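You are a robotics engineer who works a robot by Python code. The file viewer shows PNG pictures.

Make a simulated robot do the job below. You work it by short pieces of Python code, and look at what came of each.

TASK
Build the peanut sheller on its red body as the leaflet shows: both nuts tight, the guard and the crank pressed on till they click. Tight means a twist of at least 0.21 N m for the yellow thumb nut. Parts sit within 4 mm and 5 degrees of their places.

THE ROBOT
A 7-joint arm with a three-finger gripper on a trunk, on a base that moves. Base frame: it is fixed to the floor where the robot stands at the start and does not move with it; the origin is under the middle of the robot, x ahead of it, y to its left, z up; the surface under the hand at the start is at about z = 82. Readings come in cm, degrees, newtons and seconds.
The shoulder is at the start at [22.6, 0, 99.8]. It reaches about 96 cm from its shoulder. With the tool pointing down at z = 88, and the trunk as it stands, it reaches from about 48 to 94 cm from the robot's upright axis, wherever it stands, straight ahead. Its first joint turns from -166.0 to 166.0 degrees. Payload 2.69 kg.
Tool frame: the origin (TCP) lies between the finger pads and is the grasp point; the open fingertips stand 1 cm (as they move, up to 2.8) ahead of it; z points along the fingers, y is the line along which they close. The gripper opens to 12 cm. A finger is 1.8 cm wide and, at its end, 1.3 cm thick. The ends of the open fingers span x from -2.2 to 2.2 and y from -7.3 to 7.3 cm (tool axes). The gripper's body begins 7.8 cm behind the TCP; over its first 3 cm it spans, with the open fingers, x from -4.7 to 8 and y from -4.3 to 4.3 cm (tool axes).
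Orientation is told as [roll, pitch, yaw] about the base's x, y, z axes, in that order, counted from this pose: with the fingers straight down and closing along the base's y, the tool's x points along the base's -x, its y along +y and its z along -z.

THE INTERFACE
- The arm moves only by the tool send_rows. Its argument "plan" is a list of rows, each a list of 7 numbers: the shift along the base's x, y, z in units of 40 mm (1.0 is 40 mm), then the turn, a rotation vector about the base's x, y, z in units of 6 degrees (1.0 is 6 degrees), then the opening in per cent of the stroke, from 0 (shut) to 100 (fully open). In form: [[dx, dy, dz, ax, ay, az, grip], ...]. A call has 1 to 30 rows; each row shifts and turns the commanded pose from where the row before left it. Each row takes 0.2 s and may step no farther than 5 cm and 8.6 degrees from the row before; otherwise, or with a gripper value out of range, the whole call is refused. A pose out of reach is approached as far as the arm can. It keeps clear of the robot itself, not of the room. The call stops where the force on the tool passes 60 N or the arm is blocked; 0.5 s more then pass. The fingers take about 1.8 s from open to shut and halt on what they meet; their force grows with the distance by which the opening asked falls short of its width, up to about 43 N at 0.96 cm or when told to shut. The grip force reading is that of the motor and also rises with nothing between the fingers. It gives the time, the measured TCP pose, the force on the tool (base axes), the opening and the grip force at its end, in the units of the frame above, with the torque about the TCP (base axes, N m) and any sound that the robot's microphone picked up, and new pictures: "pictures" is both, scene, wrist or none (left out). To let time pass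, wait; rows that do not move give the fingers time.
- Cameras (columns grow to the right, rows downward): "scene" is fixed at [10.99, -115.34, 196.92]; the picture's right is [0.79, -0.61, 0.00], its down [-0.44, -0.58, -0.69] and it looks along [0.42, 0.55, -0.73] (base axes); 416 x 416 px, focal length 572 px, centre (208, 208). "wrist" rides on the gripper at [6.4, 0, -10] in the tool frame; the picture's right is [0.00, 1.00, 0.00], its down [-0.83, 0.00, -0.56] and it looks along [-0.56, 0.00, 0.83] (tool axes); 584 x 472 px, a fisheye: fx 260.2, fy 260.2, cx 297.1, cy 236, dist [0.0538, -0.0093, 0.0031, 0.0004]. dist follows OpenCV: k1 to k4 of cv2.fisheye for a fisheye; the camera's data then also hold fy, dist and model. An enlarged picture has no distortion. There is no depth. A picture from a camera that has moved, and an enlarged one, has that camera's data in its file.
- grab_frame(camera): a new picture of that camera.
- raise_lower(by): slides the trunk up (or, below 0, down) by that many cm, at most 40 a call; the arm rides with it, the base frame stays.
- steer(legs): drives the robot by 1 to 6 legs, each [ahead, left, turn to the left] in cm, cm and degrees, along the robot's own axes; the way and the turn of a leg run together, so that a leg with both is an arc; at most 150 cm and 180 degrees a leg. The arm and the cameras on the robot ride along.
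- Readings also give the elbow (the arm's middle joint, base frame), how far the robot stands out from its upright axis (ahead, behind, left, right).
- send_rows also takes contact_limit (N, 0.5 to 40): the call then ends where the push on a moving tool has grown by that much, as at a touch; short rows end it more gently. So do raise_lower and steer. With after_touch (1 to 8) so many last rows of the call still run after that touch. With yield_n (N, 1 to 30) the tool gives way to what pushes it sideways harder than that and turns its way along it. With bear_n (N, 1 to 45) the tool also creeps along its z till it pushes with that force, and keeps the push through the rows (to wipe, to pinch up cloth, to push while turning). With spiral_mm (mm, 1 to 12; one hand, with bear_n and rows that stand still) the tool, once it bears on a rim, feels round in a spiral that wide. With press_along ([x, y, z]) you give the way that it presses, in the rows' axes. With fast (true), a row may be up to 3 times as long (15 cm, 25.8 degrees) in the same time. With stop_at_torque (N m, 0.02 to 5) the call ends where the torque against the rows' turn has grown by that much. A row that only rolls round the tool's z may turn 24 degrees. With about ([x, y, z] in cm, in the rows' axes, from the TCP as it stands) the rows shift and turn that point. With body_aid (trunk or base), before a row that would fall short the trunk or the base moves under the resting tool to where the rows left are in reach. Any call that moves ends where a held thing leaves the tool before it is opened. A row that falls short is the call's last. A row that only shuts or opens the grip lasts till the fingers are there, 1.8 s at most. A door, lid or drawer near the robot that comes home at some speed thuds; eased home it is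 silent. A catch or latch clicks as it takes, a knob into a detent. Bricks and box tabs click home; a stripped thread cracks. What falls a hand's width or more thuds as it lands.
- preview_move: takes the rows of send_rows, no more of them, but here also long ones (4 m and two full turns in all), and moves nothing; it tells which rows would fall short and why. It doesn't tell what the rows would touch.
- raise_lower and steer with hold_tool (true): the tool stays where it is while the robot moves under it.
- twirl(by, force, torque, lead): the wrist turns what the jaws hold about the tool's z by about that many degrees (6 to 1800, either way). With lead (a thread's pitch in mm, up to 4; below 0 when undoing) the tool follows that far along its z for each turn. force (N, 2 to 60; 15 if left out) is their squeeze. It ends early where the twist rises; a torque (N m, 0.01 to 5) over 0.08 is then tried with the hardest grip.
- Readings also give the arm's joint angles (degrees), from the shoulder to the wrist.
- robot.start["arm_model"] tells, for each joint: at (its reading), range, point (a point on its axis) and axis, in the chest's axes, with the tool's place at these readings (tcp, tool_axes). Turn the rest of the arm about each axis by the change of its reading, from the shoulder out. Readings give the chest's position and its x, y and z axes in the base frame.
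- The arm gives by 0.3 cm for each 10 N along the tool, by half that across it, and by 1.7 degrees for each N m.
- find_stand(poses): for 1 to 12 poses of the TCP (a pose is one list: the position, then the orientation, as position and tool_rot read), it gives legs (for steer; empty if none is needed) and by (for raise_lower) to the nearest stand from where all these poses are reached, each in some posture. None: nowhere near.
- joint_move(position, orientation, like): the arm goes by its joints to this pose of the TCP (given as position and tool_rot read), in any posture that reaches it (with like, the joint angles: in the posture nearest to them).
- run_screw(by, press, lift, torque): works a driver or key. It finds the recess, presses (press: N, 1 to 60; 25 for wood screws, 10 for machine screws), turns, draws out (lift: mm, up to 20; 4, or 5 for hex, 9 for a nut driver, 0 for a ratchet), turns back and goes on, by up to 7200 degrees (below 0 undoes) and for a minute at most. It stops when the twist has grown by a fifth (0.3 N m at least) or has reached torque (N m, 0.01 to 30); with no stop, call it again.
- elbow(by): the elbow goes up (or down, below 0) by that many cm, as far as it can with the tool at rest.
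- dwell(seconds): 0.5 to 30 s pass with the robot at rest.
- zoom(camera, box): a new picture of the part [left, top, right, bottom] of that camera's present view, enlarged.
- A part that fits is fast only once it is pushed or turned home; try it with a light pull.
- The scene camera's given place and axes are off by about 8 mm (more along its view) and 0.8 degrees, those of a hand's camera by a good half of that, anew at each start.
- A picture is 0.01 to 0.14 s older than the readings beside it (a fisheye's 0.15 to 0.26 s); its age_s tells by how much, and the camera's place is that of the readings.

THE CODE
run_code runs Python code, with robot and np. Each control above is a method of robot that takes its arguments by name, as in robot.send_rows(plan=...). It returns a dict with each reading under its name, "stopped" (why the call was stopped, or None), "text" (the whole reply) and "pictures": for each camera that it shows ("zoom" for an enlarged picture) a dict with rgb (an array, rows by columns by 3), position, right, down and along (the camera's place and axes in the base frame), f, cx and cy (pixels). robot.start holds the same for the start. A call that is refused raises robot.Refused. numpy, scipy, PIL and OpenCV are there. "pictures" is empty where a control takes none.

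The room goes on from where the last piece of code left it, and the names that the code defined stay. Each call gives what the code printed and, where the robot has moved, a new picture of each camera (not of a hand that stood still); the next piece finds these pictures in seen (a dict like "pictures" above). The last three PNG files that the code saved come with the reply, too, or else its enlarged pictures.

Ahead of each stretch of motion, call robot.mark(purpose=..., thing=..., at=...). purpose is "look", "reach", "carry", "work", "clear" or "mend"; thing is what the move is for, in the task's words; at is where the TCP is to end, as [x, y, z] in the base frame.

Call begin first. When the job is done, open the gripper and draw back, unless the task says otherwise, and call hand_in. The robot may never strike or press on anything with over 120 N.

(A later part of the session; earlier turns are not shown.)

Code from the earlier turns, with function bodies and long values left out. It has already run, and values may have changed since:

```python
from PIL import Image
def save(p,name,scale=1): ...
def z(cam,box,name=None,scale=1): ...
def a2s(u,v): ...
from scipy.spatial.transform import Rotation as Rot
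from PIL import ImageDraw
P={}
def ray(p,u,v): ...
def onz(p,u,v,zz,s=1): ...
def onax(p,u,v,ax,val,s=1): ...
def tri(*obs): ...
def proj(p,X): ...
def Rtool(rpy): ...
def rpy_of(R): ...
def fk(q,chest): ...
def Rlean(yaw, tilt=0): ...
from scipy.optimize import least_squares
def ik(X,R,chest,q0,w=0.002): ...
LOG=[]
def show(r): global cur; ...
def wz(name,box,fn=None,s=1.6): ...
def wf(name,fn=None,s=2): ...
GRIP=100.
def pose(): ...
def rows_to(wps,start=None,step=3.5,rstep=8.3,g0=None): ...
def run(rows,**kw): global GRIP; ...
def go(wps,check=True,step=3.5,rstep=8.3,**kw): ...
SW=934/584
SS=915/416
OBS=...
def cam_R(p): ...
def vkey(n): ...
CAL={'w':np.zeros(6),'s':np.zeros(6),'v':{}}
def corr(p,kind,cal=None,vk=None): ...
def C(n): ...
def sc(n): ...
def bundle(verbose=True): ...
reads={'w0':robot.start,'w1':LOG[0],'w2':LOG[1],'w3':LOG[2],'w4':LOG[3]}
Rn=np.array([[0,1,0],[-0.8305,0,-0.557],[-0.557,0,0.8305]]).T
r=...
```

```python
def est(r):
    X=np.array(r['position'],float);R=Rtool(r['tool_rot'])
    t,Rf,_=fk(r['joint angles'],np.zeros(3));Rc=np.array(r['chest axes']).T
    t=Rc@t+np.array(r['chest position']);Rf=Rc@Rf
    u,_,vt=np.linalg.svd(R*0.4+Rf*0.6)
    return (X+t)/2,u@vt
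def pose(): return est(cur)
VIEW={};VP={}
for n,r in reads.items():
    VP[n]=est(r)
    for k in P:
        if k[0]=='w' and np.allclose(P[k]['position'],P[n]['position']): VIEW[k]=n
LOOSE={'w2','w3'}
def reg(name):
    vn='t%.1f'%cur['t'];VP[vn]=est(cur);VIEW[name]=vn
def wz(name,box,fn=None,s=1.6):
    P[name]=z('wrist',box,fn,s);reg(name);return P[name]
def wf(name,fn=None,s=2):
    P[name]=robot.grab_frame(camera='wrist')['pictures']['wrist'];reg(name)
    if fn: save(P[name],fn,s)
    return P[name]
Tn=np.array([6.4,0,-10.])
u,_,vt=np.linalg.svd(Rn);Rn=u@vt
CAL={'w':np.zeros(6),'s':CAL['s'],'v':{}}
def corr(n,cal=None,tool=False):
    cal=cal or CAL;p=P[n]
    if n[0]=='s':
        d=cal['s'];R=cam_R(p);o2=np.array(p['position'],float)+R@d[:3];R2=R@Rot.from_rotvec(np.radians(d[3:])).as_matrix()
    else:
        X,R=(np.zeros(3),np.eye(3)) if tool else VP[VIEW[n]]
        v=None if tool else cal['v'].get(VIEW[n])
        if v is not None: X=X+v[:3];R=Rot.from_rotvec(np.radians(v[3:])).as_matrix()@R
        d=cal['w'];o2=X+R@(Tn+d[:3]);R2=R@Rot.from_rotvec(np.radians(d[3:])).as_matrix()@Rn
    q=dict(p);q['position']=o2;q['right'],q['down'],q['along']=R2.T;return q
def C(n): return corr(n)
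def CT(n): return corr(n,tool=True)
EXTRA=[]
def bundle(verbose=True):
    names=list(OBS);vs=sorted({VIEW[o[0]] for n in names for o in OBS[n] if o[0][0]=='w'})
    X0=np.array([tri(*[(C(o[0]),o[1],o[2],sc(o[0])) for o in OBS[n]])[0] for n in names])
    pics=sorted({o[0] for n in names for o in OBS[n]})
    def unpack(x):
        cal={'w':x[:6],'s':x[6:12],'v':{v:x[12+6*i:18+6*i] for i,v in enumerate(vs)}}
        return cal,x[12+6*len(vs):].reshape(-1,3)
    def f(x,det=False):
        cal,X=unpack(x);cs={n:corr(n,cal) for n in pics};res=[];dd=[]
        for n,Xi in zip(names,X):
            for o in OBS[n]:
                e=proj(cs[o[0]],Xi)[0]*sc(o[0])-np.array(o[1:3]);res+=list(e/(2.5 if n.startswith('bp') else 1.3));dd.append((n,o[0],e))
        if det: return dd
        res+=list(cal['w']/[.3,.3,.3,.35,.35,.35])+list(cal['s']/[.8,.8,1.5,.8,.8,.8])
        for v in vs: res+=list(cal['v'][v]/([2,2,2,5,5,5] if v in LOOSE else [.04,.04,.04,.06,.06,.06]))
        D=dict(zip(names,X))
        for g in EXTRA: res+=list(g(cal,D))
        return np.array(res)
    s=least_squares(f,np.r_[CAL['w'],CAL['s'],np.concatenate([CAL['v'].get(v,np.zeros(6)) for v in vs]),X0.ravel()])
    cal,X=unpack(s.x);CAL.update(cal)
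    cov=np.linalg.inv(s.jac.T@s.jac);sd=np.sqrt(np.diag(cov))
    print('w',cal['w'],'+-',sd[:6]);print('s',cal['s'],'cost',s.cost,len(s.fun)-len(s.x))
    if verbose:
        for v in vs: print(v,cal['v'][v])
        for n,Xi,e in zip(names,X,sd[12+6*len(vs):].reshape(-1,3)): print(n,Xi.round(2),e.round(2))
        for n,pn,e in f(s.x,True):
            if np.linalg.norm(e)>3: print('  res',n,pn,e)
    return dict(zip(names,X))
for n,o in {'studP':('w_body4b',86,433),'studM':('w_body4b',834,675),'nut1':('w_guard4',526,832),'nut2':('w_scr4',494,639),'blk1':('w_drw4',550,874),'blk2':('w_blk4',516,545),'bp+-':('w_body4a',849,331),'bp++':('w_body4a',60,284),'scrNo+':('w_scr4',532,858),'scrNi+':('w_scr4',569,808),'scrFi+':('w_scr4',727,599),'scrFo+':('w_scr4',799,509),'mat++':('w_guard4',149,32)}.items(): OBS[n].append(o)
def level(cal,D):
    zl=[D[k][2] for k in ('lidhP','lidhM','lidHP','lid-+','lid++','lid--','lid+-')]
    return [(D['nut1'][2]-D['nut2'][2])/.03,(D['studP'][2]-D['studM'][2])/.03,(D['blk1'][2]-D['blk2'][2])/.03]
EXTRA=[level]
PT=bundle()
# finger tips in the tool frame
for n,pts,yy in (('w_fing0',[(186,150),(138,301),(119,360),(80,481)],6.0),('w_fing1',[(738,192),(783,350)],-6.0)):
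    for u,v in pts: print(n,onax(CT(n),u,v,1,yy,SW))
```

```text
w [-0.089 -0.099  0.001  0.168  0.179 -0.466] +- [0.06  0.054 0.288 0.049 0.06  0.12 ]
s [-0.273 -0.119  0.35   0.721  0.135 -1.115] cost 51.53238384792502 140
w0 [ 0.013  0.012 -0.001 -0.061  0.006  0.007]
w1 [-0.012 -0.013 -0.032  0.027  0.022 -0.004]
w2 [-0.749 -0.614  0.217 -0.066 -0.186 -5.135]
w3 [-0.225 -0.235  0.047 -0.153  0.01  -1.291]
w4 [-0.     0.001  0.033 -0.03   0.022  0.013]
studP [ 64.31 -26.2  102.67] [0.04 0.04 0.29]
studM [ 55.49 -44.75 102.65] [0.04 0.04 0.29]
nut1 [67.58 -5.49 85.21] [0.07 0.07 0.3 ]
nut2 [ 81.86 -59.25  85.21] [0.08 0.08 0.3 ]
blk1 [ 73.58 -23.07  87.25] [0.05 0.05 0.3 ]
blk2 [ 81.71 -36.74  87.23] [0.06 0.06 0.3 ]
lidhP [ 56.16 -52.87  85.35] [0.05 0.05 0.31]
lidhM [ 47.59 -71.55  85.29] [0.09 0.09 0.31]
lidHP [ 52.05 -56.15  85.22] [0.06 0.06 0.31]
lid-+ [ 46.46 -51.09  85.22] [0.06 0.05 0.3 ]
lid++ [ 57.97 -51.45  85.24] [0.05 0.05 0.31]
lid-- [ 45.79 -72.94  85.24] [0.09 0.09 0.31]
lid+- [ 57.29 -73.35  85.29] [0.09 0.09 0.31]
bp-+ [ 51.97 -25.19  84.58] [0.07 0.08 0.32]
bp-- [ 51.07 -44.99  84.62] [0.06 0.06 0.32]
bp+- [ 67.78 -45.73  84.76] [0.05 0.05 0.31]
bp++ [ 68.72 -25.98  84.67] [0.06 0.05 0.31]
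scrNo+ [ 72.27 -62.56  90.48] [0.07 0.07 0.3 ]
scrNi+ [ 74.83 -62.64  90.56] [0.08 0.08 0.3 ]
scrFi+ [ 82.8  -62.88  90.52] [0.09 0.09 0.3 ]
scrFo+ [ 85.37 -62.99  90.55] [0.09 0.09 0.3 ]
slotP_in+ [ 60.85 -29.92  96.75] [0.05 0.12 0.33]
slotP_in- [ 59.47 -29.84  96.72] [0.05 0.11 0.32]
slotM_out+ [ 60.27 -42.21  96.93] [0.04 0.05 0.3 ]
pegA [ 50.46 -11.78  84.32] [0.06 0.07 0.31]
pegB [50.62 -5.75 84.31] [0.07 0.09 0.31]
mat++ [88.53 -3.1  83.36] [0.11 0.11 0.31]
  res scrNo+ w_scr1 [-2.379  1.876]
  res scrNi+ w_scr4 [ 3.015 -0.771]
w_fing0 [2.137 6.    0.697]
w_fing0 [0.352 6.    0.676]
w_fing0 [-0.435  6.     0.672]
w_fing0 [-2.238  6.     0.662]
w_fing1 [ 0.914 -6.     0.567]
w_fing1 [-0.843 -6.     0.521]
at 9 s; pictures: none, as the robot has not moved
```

```python
np.set_printoptions(precision=2)
def T(*obs): return tri(*[(C(o[0]),o[1],o[2],sc(o[0])) for o in obs])
def Z(n,u,v,zz): return onz(C(n),u,v,zz,sc(n))
print('drawer rim')
d={}
d['++']=T(('w_drw4',331,166),('w_drw0',321,696),('w_drw2',277,623))
d['+-']=T(('w_drw4',803,193),('w_drw0',76,692),('s_drw',801,419))
d['--']=T(('w_drw4',786,769),('w_drw2',508,376),('s_drw',527,551))
d['-+']=T(('w_drw4',421,753),('w_drw0',331,513),('w_drw2',585,615))
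for k,v in d.items(): print(k,v)
print('drawer bottom',T(('w_drw2',557,296),('s_drw',526,662)),T(('w_drw2',629,522),('w_drw0',339,425)))
# body frame
bc=(PT['studP']+PT['studM'])/2;print('centre',bc)
for a,b in (('bp--','bp+-'),('bp-+','bp++'),('bp--','bp-+'),('bp+-','bp++')):
    v=PT[b]-PT[a];print(a,b,np.linalg.norm(v),np.degrees(np.arctan2(v[1],v[0])))
BY=-2.45
def Rz(a): return Rot.from_euler('z',a,degrees=True).as_matrix()
def toB(X): return Rz(-BY)@(np.array(X)-[bc[0],bc[1],0])
def frB(X): return Rz(BY)@np.array(X,float)+[bc[0],bc[1],0]
for k in ('studP','studM','bp--','bp+-','bp++','bp-+','slotP_in+','slotP_in-','slotM_out+'): print(k,toB(PT[k]))
def onB(n,u,v,ax,val):
    o,dd=ray(C(n),u/sc(n),v/sc(n));o=toB(o);dd=Rz(-BY)@dd
    return o+dd*(val-o[ax])/dd[ax]
print('feet',[onB('w_body4a',u,v,2,84.65) for u,v in ((186,412),(231,414),(654,432),(693,433))])
fx=onB('w_body4a',231,414,2,84.65)[0]
print('lintel',[onB('w_body4a',u,v,0,fx) for u,v in ((233,503),(709,526),(233,671),(234,772),(166,668))])
print('knob',[Z('w_drw4',u,v,85.7) for u,v in ((283,443),(330,443),(305,556),(350,560),(352,468),(365,540))])
print('knob',[Z('w_drw0',u,v,85.7) for u,v in ((401,548),(373,547),(399,604),(371,604))])
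```

```text
drawer rim
++ (array([ 86.93, -20.58,  87.96]), [0.03, 0.05, 0.07])
+- (array([ 86.49, -30.  ,  88.17]), [0.05, 0.06, 0.03])
-- (array([ 76.38, -29.67,  88.21]), [0.01, 0.07, 0.06])
-+ (array([ 76.64, -20.38,  88.21]), [0.04, 0.07, 0.03])
drawer bottom (array([ 76.64, -29.4 ,  83.13]), [0.05, 0.05]) (array([ 76.75, -20.08,  83.34]), [0.15, 0.15])
centre [ 59.9  -35.48 102.66]
bp-- bp+- 16.72484081262555 -2.5515717776867115
bp-+ bp++ 16.7662442023212 -2.7039216714336156
bp-- bp-+ 19.824116651212677 87.38638579258327
bp+- bp++ 19.779818016929816 87.2653630500879
studP [  4.01   9.46 102.67]
studM [ -4.01  -9.46 102.65]
bp-- [-8.42 -9.88 84.62]
bp+- [ 8.31 -9.91 84.76]
bp++ [ 8.4   9.87 84.67]
bp-+ [-8.36  9.94 84.58]
slotP_in+ [ 0.71  5.59 96.75]
slotP_in- [-0.68  5.61 96.72]
slotM_out+ [ 0.66 -6.71 96.93]
feet [array([ 5.16,  6.65, 84.65]), array([ 5.17,  5.46, 84.65]), array([ 5.27, -5.72, 84.65]), array([ 5.29, -6.75, 84.65])]
lintel [array([ 5.17,  5.41, 89.64]), array([ 5.17, -5.68, 89.62]), array([ 5.17,  5.42, 96.38]), array([ 5.17,  5.41, 99.33]), array([ 5.17,  6.68, 96.38])]
knob [array([ 82.97, -17.51,  85.7 ]), array([ 82.98, -18.64,  85.7 ]), array([ 80.8 , -17.45,  85.7 ]), array([ 80.72, -18.57,  85.7 ]), array([ 82.52, -19.06,  85.7 ]), array([ 81.13, -19.05,  85.7 ])]
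knob [array([ 81.02, -17.61,  85.7 ]), array([ 80.98, -18.68,  85.7 ]), array([ 84.16, -17.53,  85.7 ]), array([ 84.17, -18.63,  85.7 ])]
at 9 s; pictures: none, as the robot has not moved
```

```python
def brief(r):
    global cur
    cur=r;LOG.append({k:v for k,v in r.items() if k!='pictures'})
    X,R=est(r)
    print('t',r['t'],'stop',r['stopped'],'X',X.round(2),'rpy',rpy_of(R).round(1),'F',r['contact_force'],r.get('mean force'),'T',r['ft_torque'],'open',r['opening'],r['finger_force'],'q',r['joint angles'],'elb',r['elbow'])
    known=('t:','position:','tool_rot','contact_force','ft_torque','opening','finger_force','joint angles','elbow','joints allow','trunk travel','robot x','stands out','chest ','mean force')
    for l in r['text'].split('\n'):
        if not l.startswith(known): print('  >',l)
show=brief
def still(n=2,g=None): return [[0,0,0,0,0,0,float(GRIP if g is None else g)]]*n
def go(wps,check=True,step=3.5,rstep=8.3,rest=2,**kw):
    rows=rows_to(wps,step=step,rstep=rstep)
    if check:
        t=robot.preview_move(plan=rows if len(rows)<=30 else rows_to(wps,step=step*3,rstep=rstep*3))['text']
        if 'every row' not in t:
            print('PREVIEW:',t);return None
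    rows=rows+still(rest,rows[-1][6])
    return run(rows,**kw)
K=np.array([81.87,-18.07,86.3]);Rg=Rlean(268.1,20)
Xg=K-Rg@[-0.5,0,1.4]
print(Xg)
robot.mark(purpose='reach',thing='drawer',at=list(map(float,Xg)))
go([([79,-19,101],Rlean(232,12),65),(Xg-Rg[:,2]*6.5,Rg,38)])
wf('w5','a.png')
wz('w_drw5',[215,130,385,300],'b.png')
P['s_5']=z('scene',[165,110,255,215],'c.png',2.2)
```

```text
[ 81.9  -17.12  87.44]
t 11.6 stop None X [ 82.18 -15.03  93.2 ] rpy [ -0.2 -19.7 -91.8] F [0.3, -0.5, 1.6] [0.34, 0.33, -0.33] T [0.03, -0.04, 0.02] open 4.52 0.0 q [-58.3, 108.4, 92.2, 66.7, 52.6, 92.7, -98.4] elb [46.54, -4.72, 110.92]
at 12 s; pictures: scene, wrist, a.png, b.png, c.png
```

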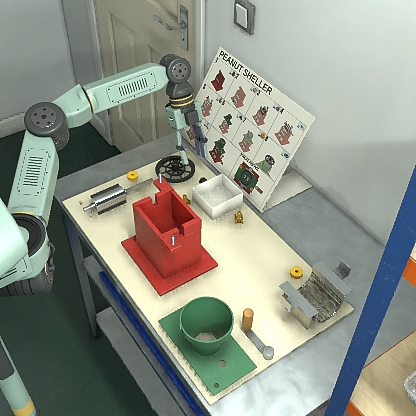

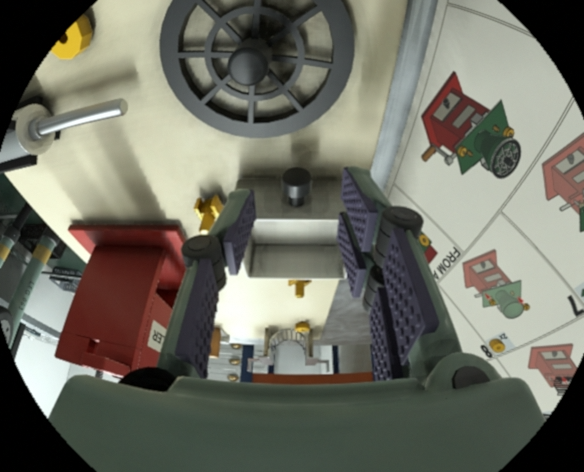

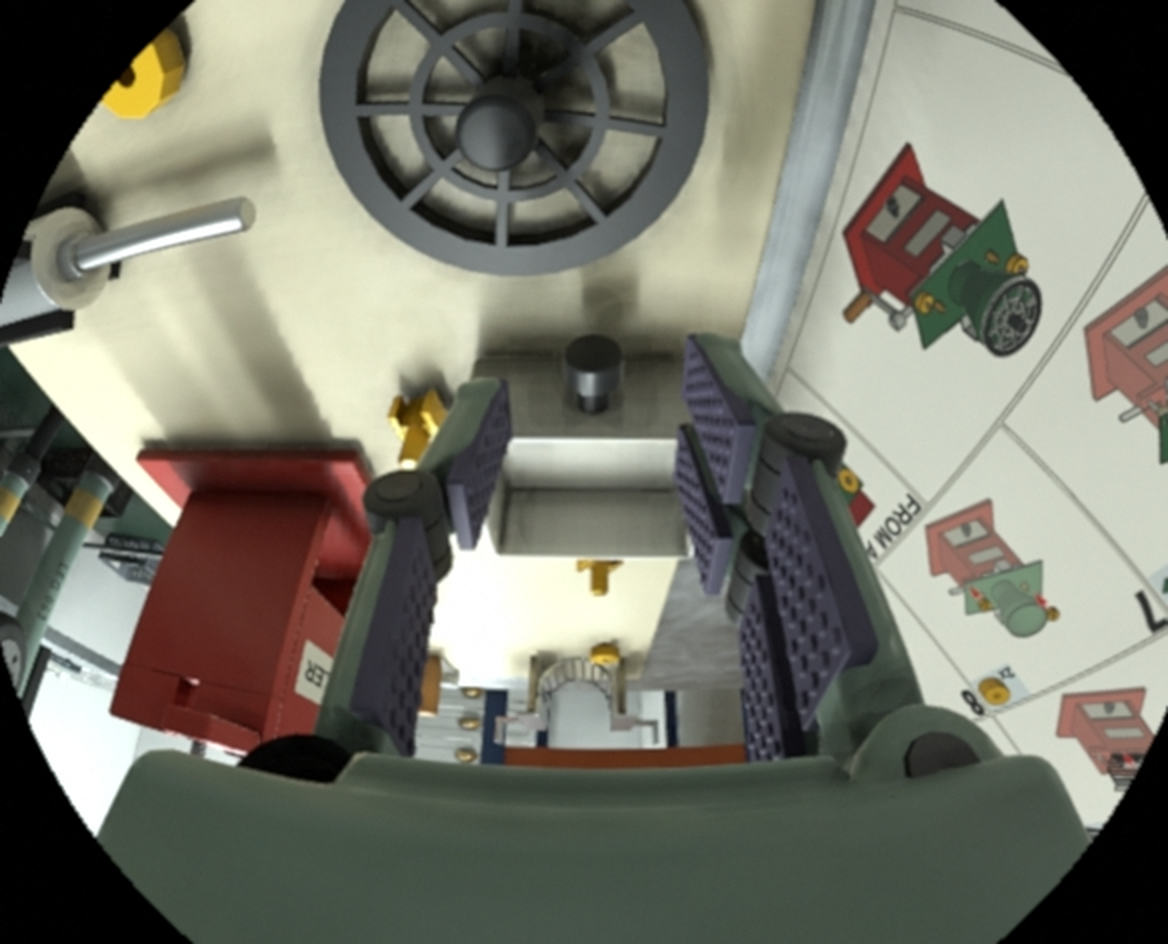

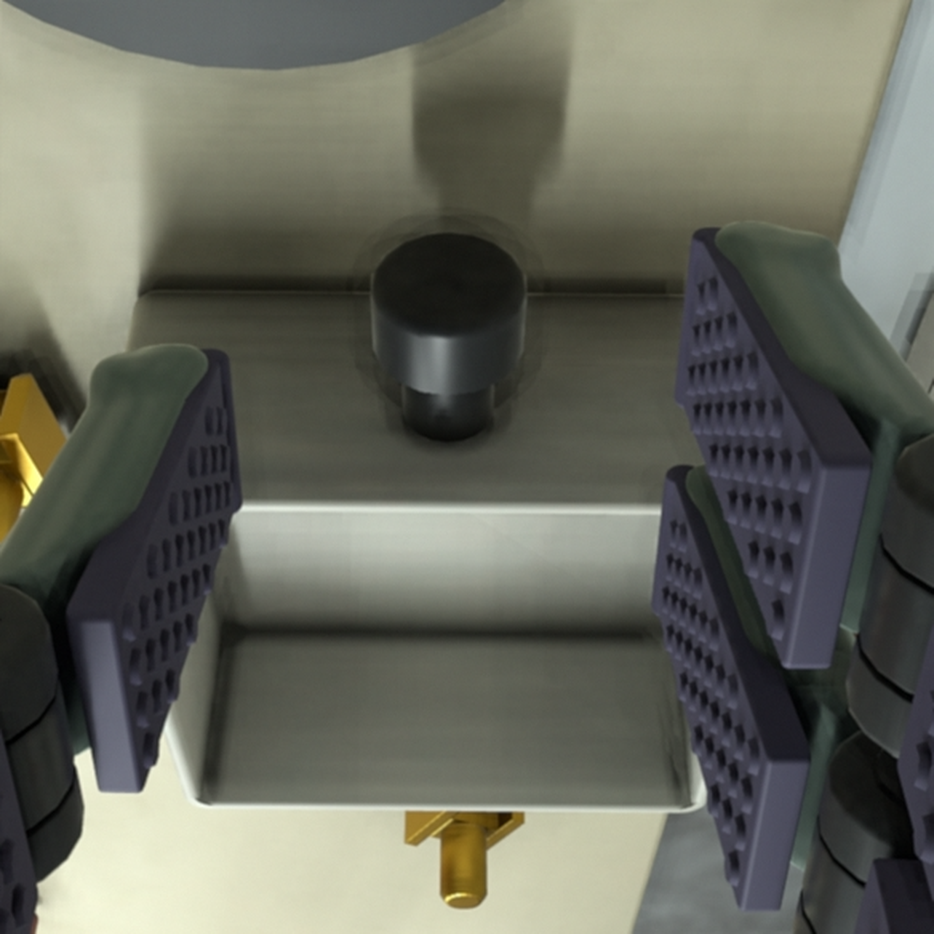

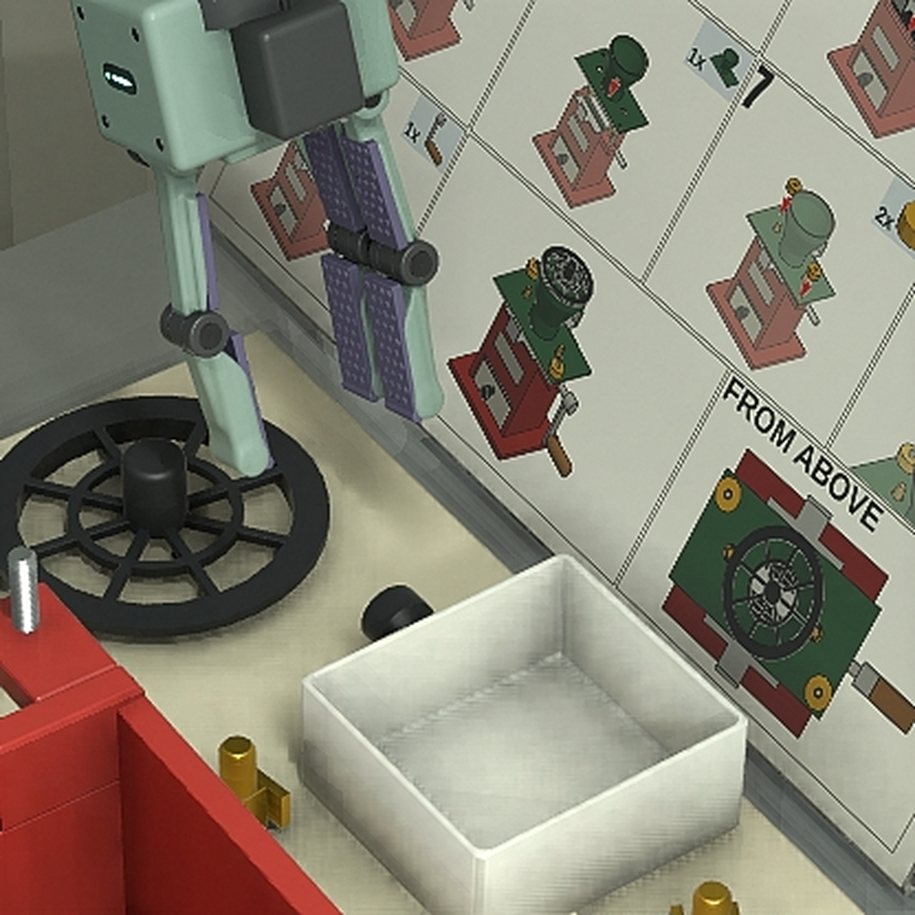

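```python
def overlay(n,pts=(),lines=(),fn='a.png',s=None,tool=False):
    s=s or sc(n);p=CT(n) if tool else C(n);im=Image.fromarray(P[n]['rgb']);im=im.resize((round(im.width*s),round(im.height*s)),Image.LANCZOS);dr=ImageDraw.Draw(im)
    for X in pts:
        u,v=proj(p,X)[0]*s;dr.line([u-6,v,u+6,v],fill=(0,255,255));dr.line([u,v-6,u,v+6],fill=(0,255,255))
    for L in lines:
        L=np.array(L,float);Q=np.concatenate([np.linspace(a,b,6) for a,b in zip(L[:-1],L[1:])])
        dr.line([tuple(q) for q in proj(p,Q)*s],fill=(0,255,255))
    im.save(fn)
overlay('s_5',[v[0] for v in d.values()]+[PT['blk1'],PT['blk2'],PT['studP'],K],fn='a.png')
print([Z('s_5',u,v,88.17) for u,v in ((307,683),(564,558),(743,718),(484,853))])
print('old',[Z('s_drw',u,v,88.17) for u,v in ((348,373),(618,248),(801,419),(527,551))])
print('rim',[Z('w_drw5',u,v,88.17) for u,v in ((245,508),(660,511),(197,802),(700,808))])
print('blk2',proj(C('w_drw5'),PT['blk2'])*SW)
for n,pts,yy in (('w_drw5',[(692,232),(675,402),(667,470),(652,607)],2.26),('w_drw5',[(230,354),(242,505)],-2.26)):
    for u,v in pts: print(n,onax(CT(n),u,v,1,yy,SW))
wz('w_guard5',[150,0,360,145],'b.png')
wz('w_rot5',[0,20,150,190],'c.png')
```

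```text
[array([ 76.47, -22.81,  88.17]), array([ 86.59, -22.93,  88.17]), array([ 86.61, -32.07,  88.17]), array([ 76.49, -32.02,  88.17])]
old [array([ 76.61, -20.4 ,  88.17]), array([ 86.65, -20.69,  88.17]), array([ 86.46, -29.98,  88.17]), array([ 76.47, -29.63,  88.17])]
rim [array([ 78.96, -20.28,  88.17]), array([ 84.97, -20.45,  88.17]), array([ 76.61, -29.39,  88.17]), array([ 86.72, -29.76,  88.17])]
blk2 [[458.47 904.8 ]]
w_drw5 [2.1  2.26 2.61]
w_drw5 [0.34 2.26 2.5 ]
w_drw5 [-0.48  2.26  2.52]
w_drw5 [-2.24  2.26  2.49]
w_drw5 [ 0.99 -2.26  2.12]
w_drw5 [-0.67 -2.26  2.02]
at 12 s; pictures: a.png, b.png, c.png
```

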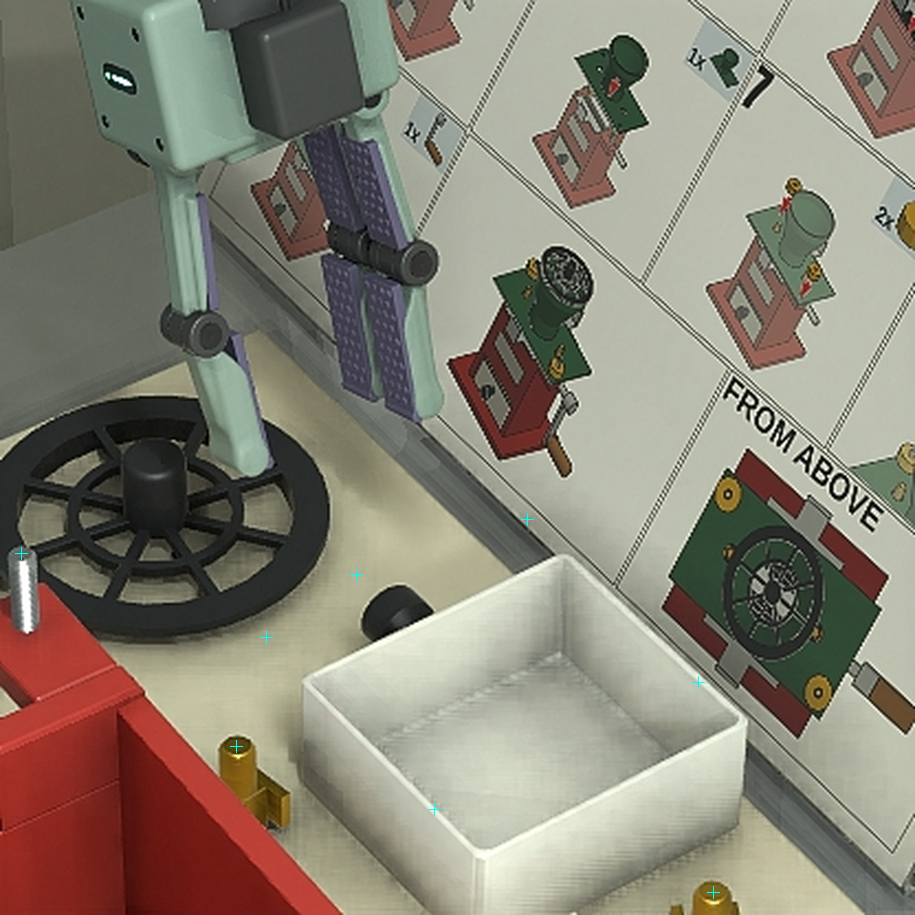

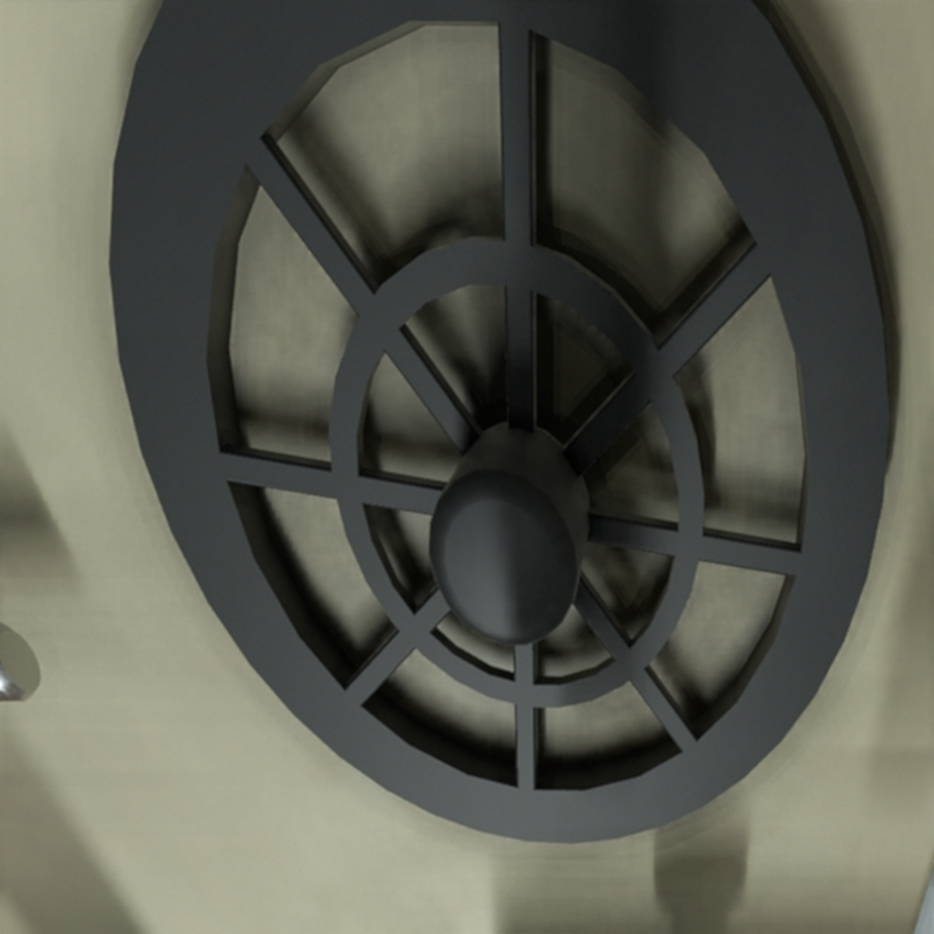

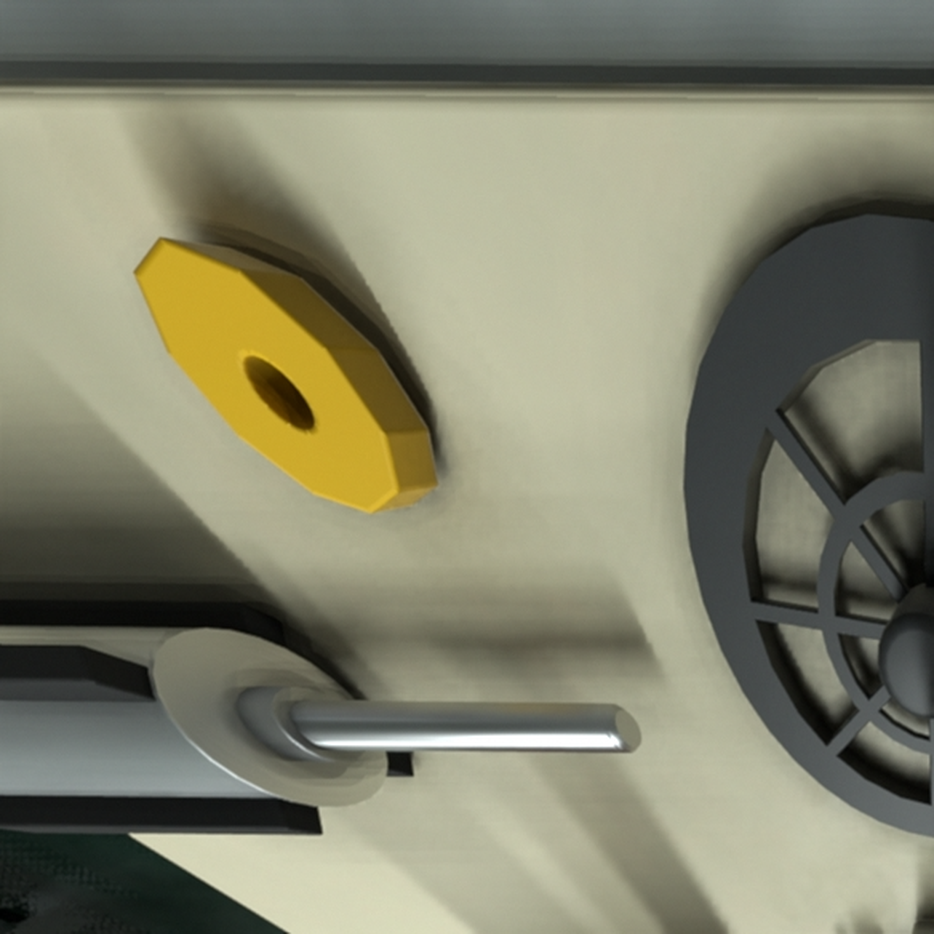

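```python
print(P['w5']['age_s'],P['s_5']['age_s'])
r=robot.dwell(seconds=1.0);show(r)
wf('w6')
wz('w_drw6',[215,130,385,300],'a.png')
P['s_6']=z('scene',[165,110,255,215],'b.png',2.2)
```

```text
0.235 0.108
t 12.8 stop None X [ 82.18 -15.    93.22] rpy [  0.  -19.6 -92. ] F [-0.1, 0.4, -0.6] [0.34, 0.03, -0.32] T [0.0, -0.02, 0.0] open 4.52 0.2 q [-58.4, 108.4, 92.1, 66.8, 52.7, 92.6, -98.3] elb [46.64, -4.97, 110.99]
at 13 s; pictures: scene, wrist, a.png, b.png
```

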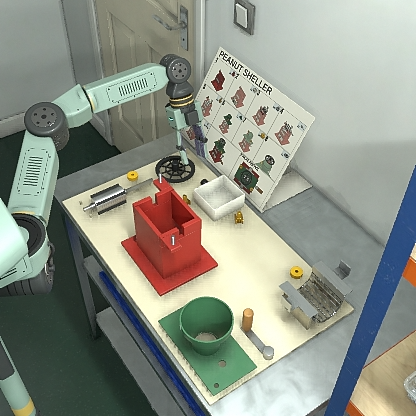

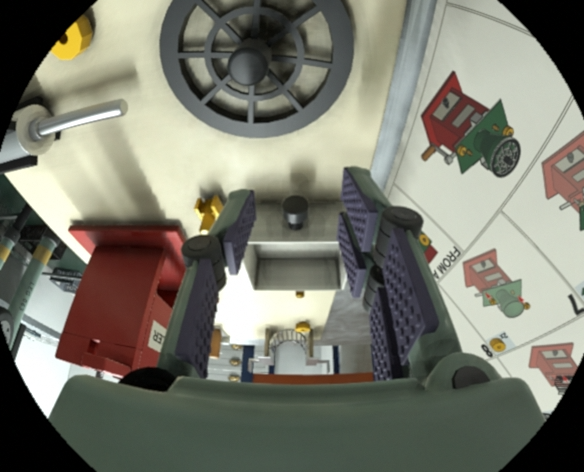

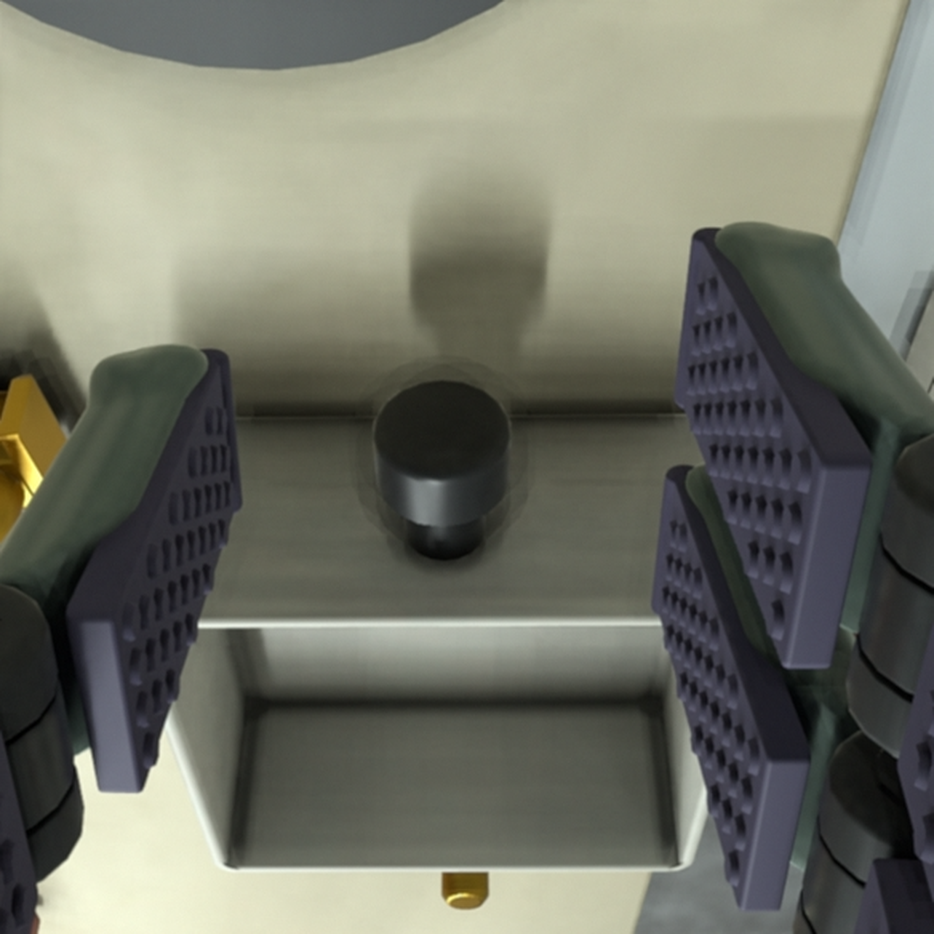

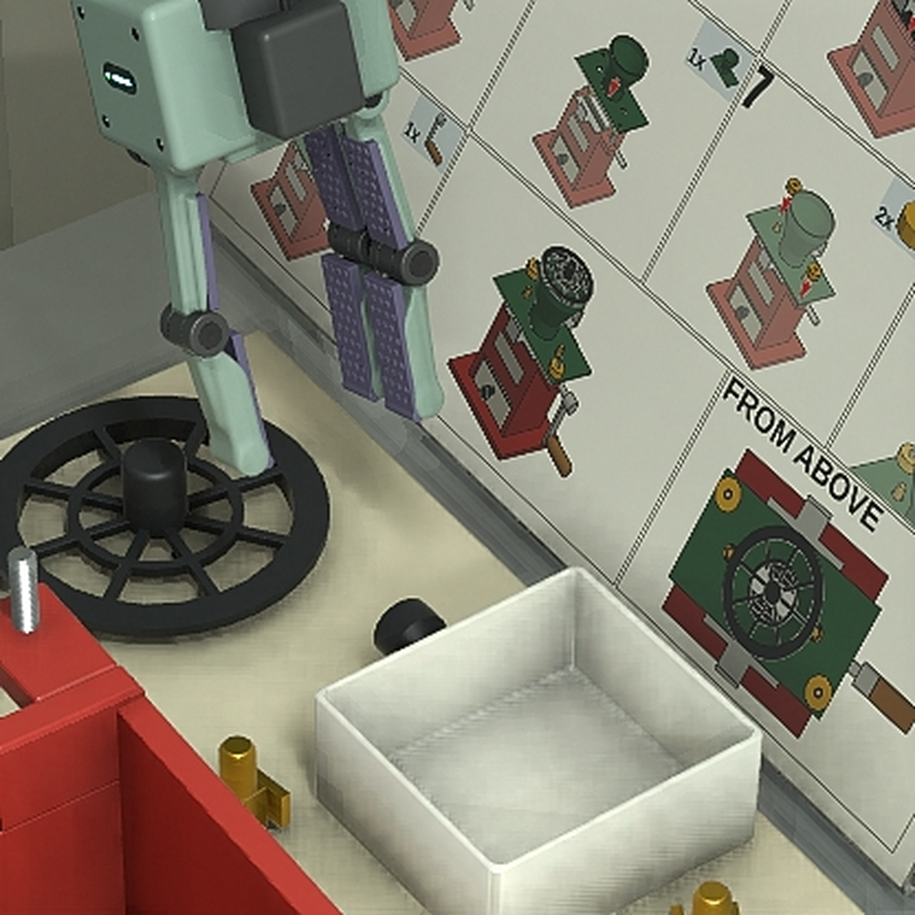

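```python
wz('w_rot6',[0,20,150,190],'a.png')
wz('w_far6',[240,280,340,380],'b.png')
wz('w_body6',[50,190,230,380],'c.png')
print([Z('s_6',u,v,88.17) for u,v in ((319,696),(577,571),(758,734),(498,867))])
print('rim',[Z('w_drw6',u,v,88.17) for u,v in ((205,624),(655,622),(226,867),(684,867))])
```

```text
[array([ 76.43, -23.51,  88.17]), array([ 86.55, -23.67,  88.17]), array([ 86.54, -32.9 ,  88.17]), array([ 76.48, -32.75,  88.17])]
rim [array([ 77.87, -23.14,  88.17]), array([ 85.18, -23.24,  88.17]), array([ 76.7 , -32.36,  88.17]), array([ 86.71, -32.54,  88.17])]
at 13 s; pictures: a.png, b.png, c.png
```

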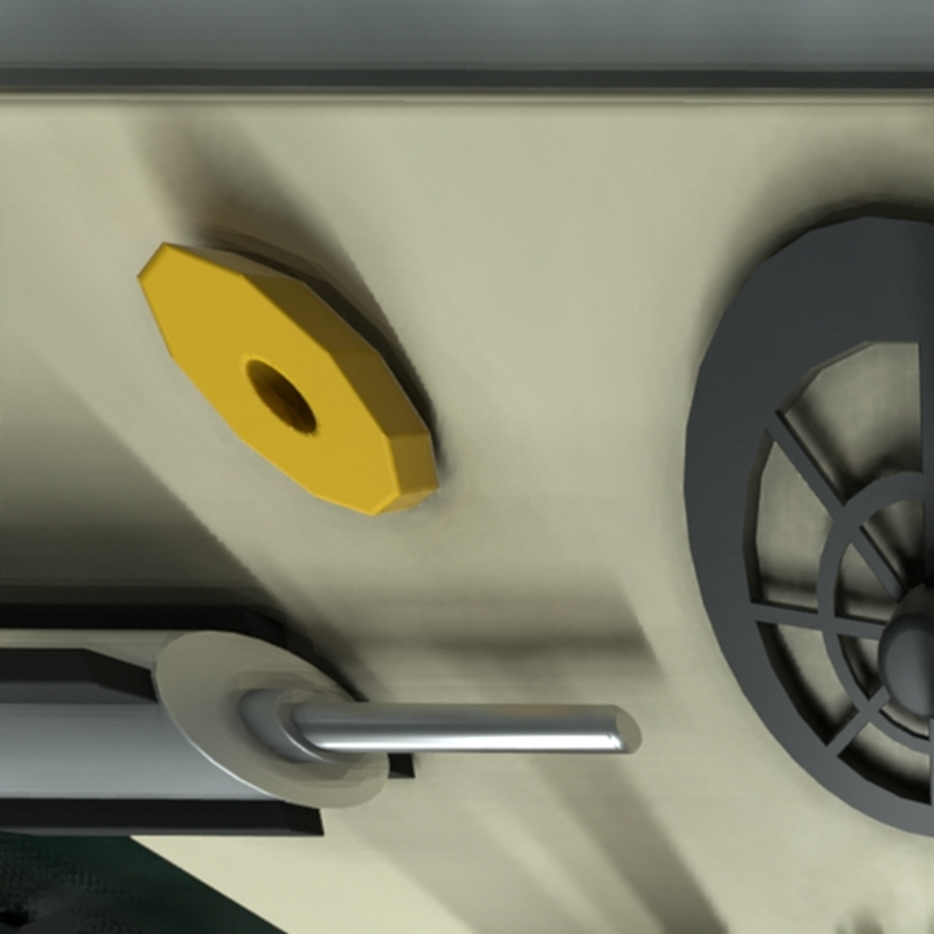

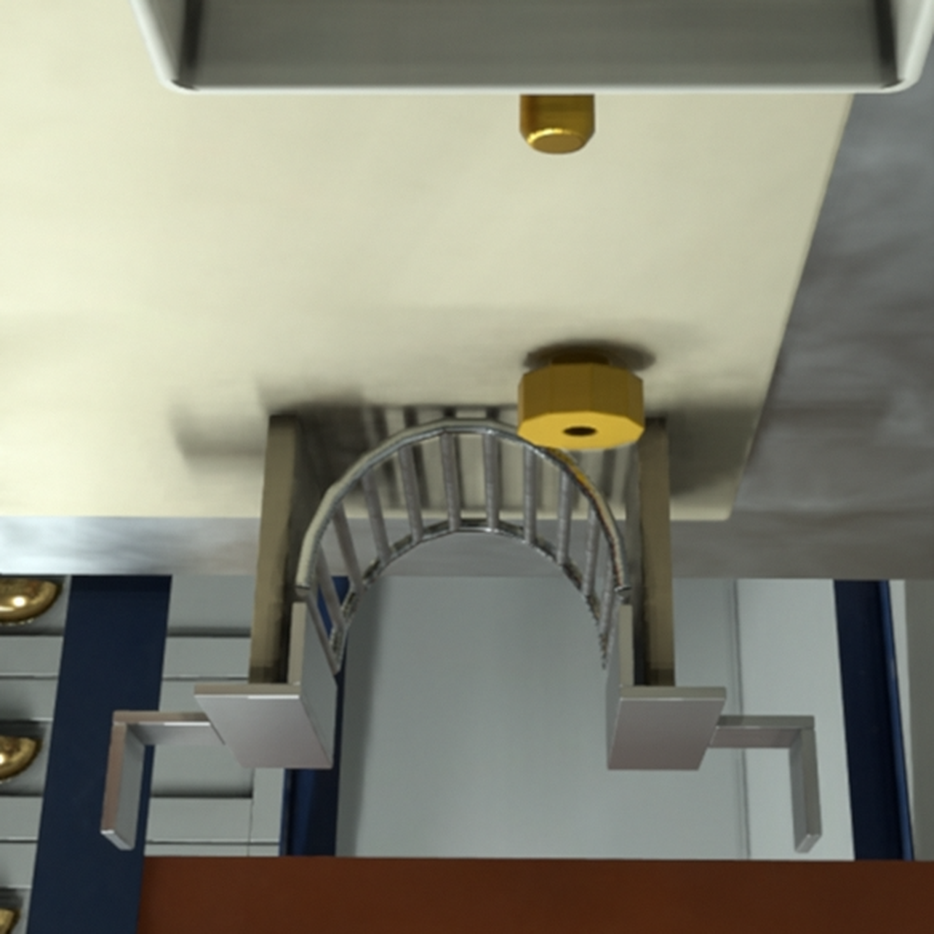

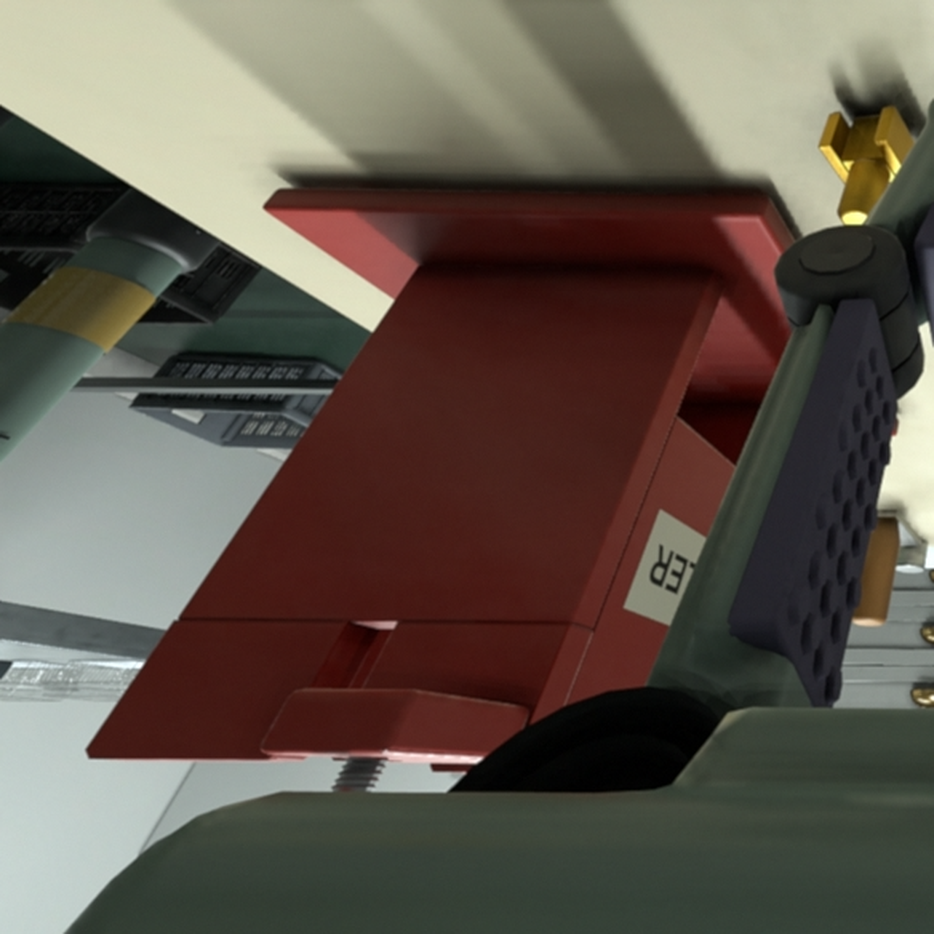

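```python
for n,o in {'nut1':('w_rot6',281,396),'nut2':('w_far6',579,431),'blk2':('w_far6',557,143),'scrNo+':('w_far6',195,697),'scrNi+':('w_far6',298,698),'scrFi+':('w_far6',622,699),'scrFo+':('w_far6',725,700),'bp-+':('w_body6',266,208),'bp++':('w_body6',760,216)}.items(): OBS[n].append(o)
OBS['lblA']=[('w_body6',661,510),('w_body4a',279,566),('w_body3a',274,556)]
OBS['lblB']=[('w_body6',623,607),('w_body4a',284,647),('w_body3a',279,636)]
OBS['lintP']=[('w_body6',678,416),('w_body4a',233,503),('w_body3a',227,494)]
OBS['seamP']=[('w_body6',594,628),('w_body4a',232,671),('w_body3a',226,660)]
def fing(cal,D):
    res=[]
    for (na,pa),(nb,pb),h in ((('w_fing0',[(186,150),(138,301),(119,360),(80,481)]),('w_fing1',[(738,192),(783,350)]),5.99),(('w_drw5',[(692,232),(675,402),(667,470),(652,607)]),('w_drw5',[(230,354),(242,505)]),2.26)):
        A=np.array([onax(corr(na,cal,True),u,v,1,h,SW) for u,v in pa]);B=np.array([onax(corr(nb,cal,True),u,v,1,-h,SW) for u,v in pb])
        res+=[(A[:,2].mean()-B[:,2].mean())/.15,(A[:,0].mean()+B[:,0].mean())/2/.04]
    return res
EXTRA=[level,fing]
PT=bundle()
for n,pts,yy in (('w_fing0',[(186,150),(138,301),(119,360),(80,481)],6.0),('w_fing1',[(738,192),(783,350)],-6.0),('w_drw5',[(692,232),(675,402),(667,470),(652,607)],2.26),('w_drw5',[(230,354),(242,505)],-2.26)):
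    for u,v in pts: print(n,onax(CT(n),u,v,1,yy,SW))
print(T(('w_drw6',226,867),('s_6',498,867)),T(('w_drw6',684,867),('s_6',758,734)))
print('old rim',T(('w_drw4',803,193),('w_drw0',76,692),('w_drw5',700,808)),T(('w_drw4',786,769),('w_drw2',508,376),('w_drw5',197,802)))
print('old knob end',T(('w_drw5',449,284),('w_drw0',394,576),('w_drw4',293,499)))
```

```text
w [-0.08 -0.04  0.07  0.18  0.19 -0.3 ] +- [0.03 0.02 0.18 0.04 0.05 0.08]
s [-0.42 -0.06  0.24  0.71  0.22 -0.98] cost 68.84841868904105 174
t12.8 [-0.07  0.    0.03 -0.02  0.   -0.03]
w0 [ 0.03  0.03  0.01 -0.04 -0.01  0.04]
w1 [-0.03 -0.03 -0.04  0.01  0.04 -0.01]
w2 [-0.69 -0.63  0.21 -0.05 -0.14 -5.13]
w3 [-0.14 -0.24  0.02 -0.15  0.03 -1.31]
w4 [ 0.07 -0.01  0.   -0.02 -0.    0.  ]
studP [ 64.39 -26.2  102.55] [0.03 0.03 0.17]
studM [ 55.5  -44.75 102.52] [0.03 0.03 0.17]
nut1 [67.72 -5.4  85.02] [0.05 0.05 0.17]
nut2 [ 81.87 -59.34  85.02] [0.05 0.05 0.17]
blk1 [ 73.68 -23.08  87.09] [0.03 0.04 0.17]
blk2 [ 81.78 -36.82  87.08] [0.03 0.04 0.16]
lidhP [ 56.14 -52.88  85.21] [0.04 0.04 0.18]
lidhM [ 47.5  -71.57  85.16] [0.06 0.06 0.17]
lidHP [ 52.01 -56.16  85.09] [0.05 0.04 0.18]
lid-+ [ 46.43 -51.07  85.09] [0.04 0.04 0.17]
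lid++ [ 57.95 -51.47  85.1 ] [0.04 0.04 0.18]
lid-- [ 45.69 -72.95  85.1 ] [0.06 0.06 0.17]
lid+- [ 57.21 -73.4   85.15] [0.07 0.06 0.18]
bp-+ [ 52.03 -25.18  84.45] [0.05 0.06 0.18]
bp-- [ 51.06 -44.98  84.48] [0.05 0.05 0.2 ]
bp+- [ 67.79 -45.77  84.6 ] [0.05 0.04 0.18]
bp++ [ 68.8  -25.99  84.52] [0.05 0.05 0.18]
scrNo+ [ 72.23 -62.63  90.37] [0.05 0.05 0.17]
scrNi+ [ 74.8  -62.72  90.42] [0.05 0.05 0.17]
scrFi+ [ 82.79 -62.99  90.38] [0.06 0.05 0.17]
scrFo+ [ 85.35 -63.1   90.41] [0.06 0.06 0.17]
slotP_in+ [ 60.91 -29.9   96.61] [0.05 0.12 0.22]
slotP_in- [ 59.52 -29.82  96.58] [0.04 0.11 0.21]
slotM_out+ [ 60.29 -42.22  96.8 ] [0.04 0.05 0.18]
pegA [ 50.53 -11.71  84.17] [0.05 0.06 0.18]
pegB [50.72 -5.65 84.14] [0.05 0.07 0.18]
mat++ [88.73 -3.08 83.15] [0.06 0.09 0.18]
lblA [ 65.65 -31.27  92.82] [0.04 0.03 0.17]
lblB [ 65.6  -31.27  95.76] [0.04 0.03 0.17]
lintP [ 65.61 -30.3   89.92] [0.04 0.04 0.17]
seamP [ 65.58 -30.28  96.52] [0.04 0.03 0.17]
  res scrNo+ w_scr1 [-2.59  2.21]
  res scrNi+ w_scr4 [ 3.16 -0.61]
w_fing0 [2.15 6.   0.7 ]
w_fing0 [0.38 6.   0.69]
w_fing0 [-0.41  6.    0.69]
w_fing0 [-2.21  6.    0.69]
w_fing1 [ 0.9  -6.    0.71]
w_fing1 [-0.86 -6.    0.65]
w_drw5 [2.17 2.26 2.46]
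w_drw5 [0.43 2.26 2.38]
w_drw5 [-0.38  2.26  2.41]
w_drw5 [-2.14  2.26  2.41]
w_drw5 [ 0.91 -2.26  2.41]
w_drw5 [-0.76 -2.26  2.29]
(array([ 76.55, -32.74,  87.96]), [0.02, 0.02]) (array([ 86.67, -32.92,  87.96]), [0.02, 0.02])
old rim (array([ 86.71, -30.08,  87.93]), [0.06, 0.04, 0.06]) (array([ 76.48, -29.68,  87.95]), [0.04, 0.06, 0.06])
old knob end (array([ 81.99, -17.83,  86.2 ]), [0.01, 0.06, 0.06])
at 13 s; pictures: none, as the robot has not moved
```

```python
def circ(c,ax,r,n=36):
    ax=np.array(ax,float);ax/=np.linalg.norm(ax);a=np.cross(ax,[0,0,1.] if abs(ax[2])<.9 else [1.,0,0]);a/=np.linalg.norm(a);b=np.cross(ax,a)
    t=np.linspace(0,2*np.pi,n+1)[:,None];return np.array(c)+r*(np.cos(t)*a+np.sin(t)*b)
print('rim',[Z('w_drw6',u,v,87.95) for u,v in ((205,624),(655,622),(226,867),(684,867))],[Z('s_6',u,v,87.95) for u,v in ((319,696),(577,571),(758,734),(498,867))])
for zz in (85.9,86.1,86.3): print(zz,Z('w_drw6',442,430,zz),Z('w_drw5',449,284,zz),Z('w_drw6',444,532,zz))
dy=-1.0;ax=Rz(dy)@[0,1,0]
E=Z('w_drw6',442,430,86.1)
L=[circ(E,ax,1.1),circ(E-ax*1.15,ax,1.1),circ(E-ax*2.8,ax,0.7)]
overlay('w_drw6',[],L,'a.png');overlay('s_6',[],L,'b.png')
print('bottom edge',[onax(C('w_drw6'),u,v,1,(E-ax*2.8)[1],SW) for u,v in ((442,417),(442,620))])
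```

```text
rim [array([ 77.75, -23.39,  87.95]), array([ 85.17, -23.53,  87.95]), array([ 76.53, -32.74,  87.95]), array([ 86.69, -32.97,  87.95])] [array([ 76.56, -23.48,  87.95]), array([ 86.7 , -23.67,  87.95]), array([ 86.66, -32.92,  87.95]), array([ 76.58, -32.73,  87.95])]
85.9 [ 81.74 -21.04  85.9 ] [ 81.99 -18.07  85.9 ] [ 81.68 -23.61  85.9 ]
86.1 [ 81.75 -20.83  86.1 ] [ 81.99 -17.9   86.1 ] [ 81.69 -23.36  86.1 ]
86.3 [ 81.76 -20.62  86.3 ] [ 82.   -17.73  86.3 ] [ 81.7  -23.12  86.3 ]
bottom edge [array([ 81.63, -23.63,  83.1 ]), array([ 81.66, -23.63,  87.77])]
at 13 s; pictures: a.png, b.png
```

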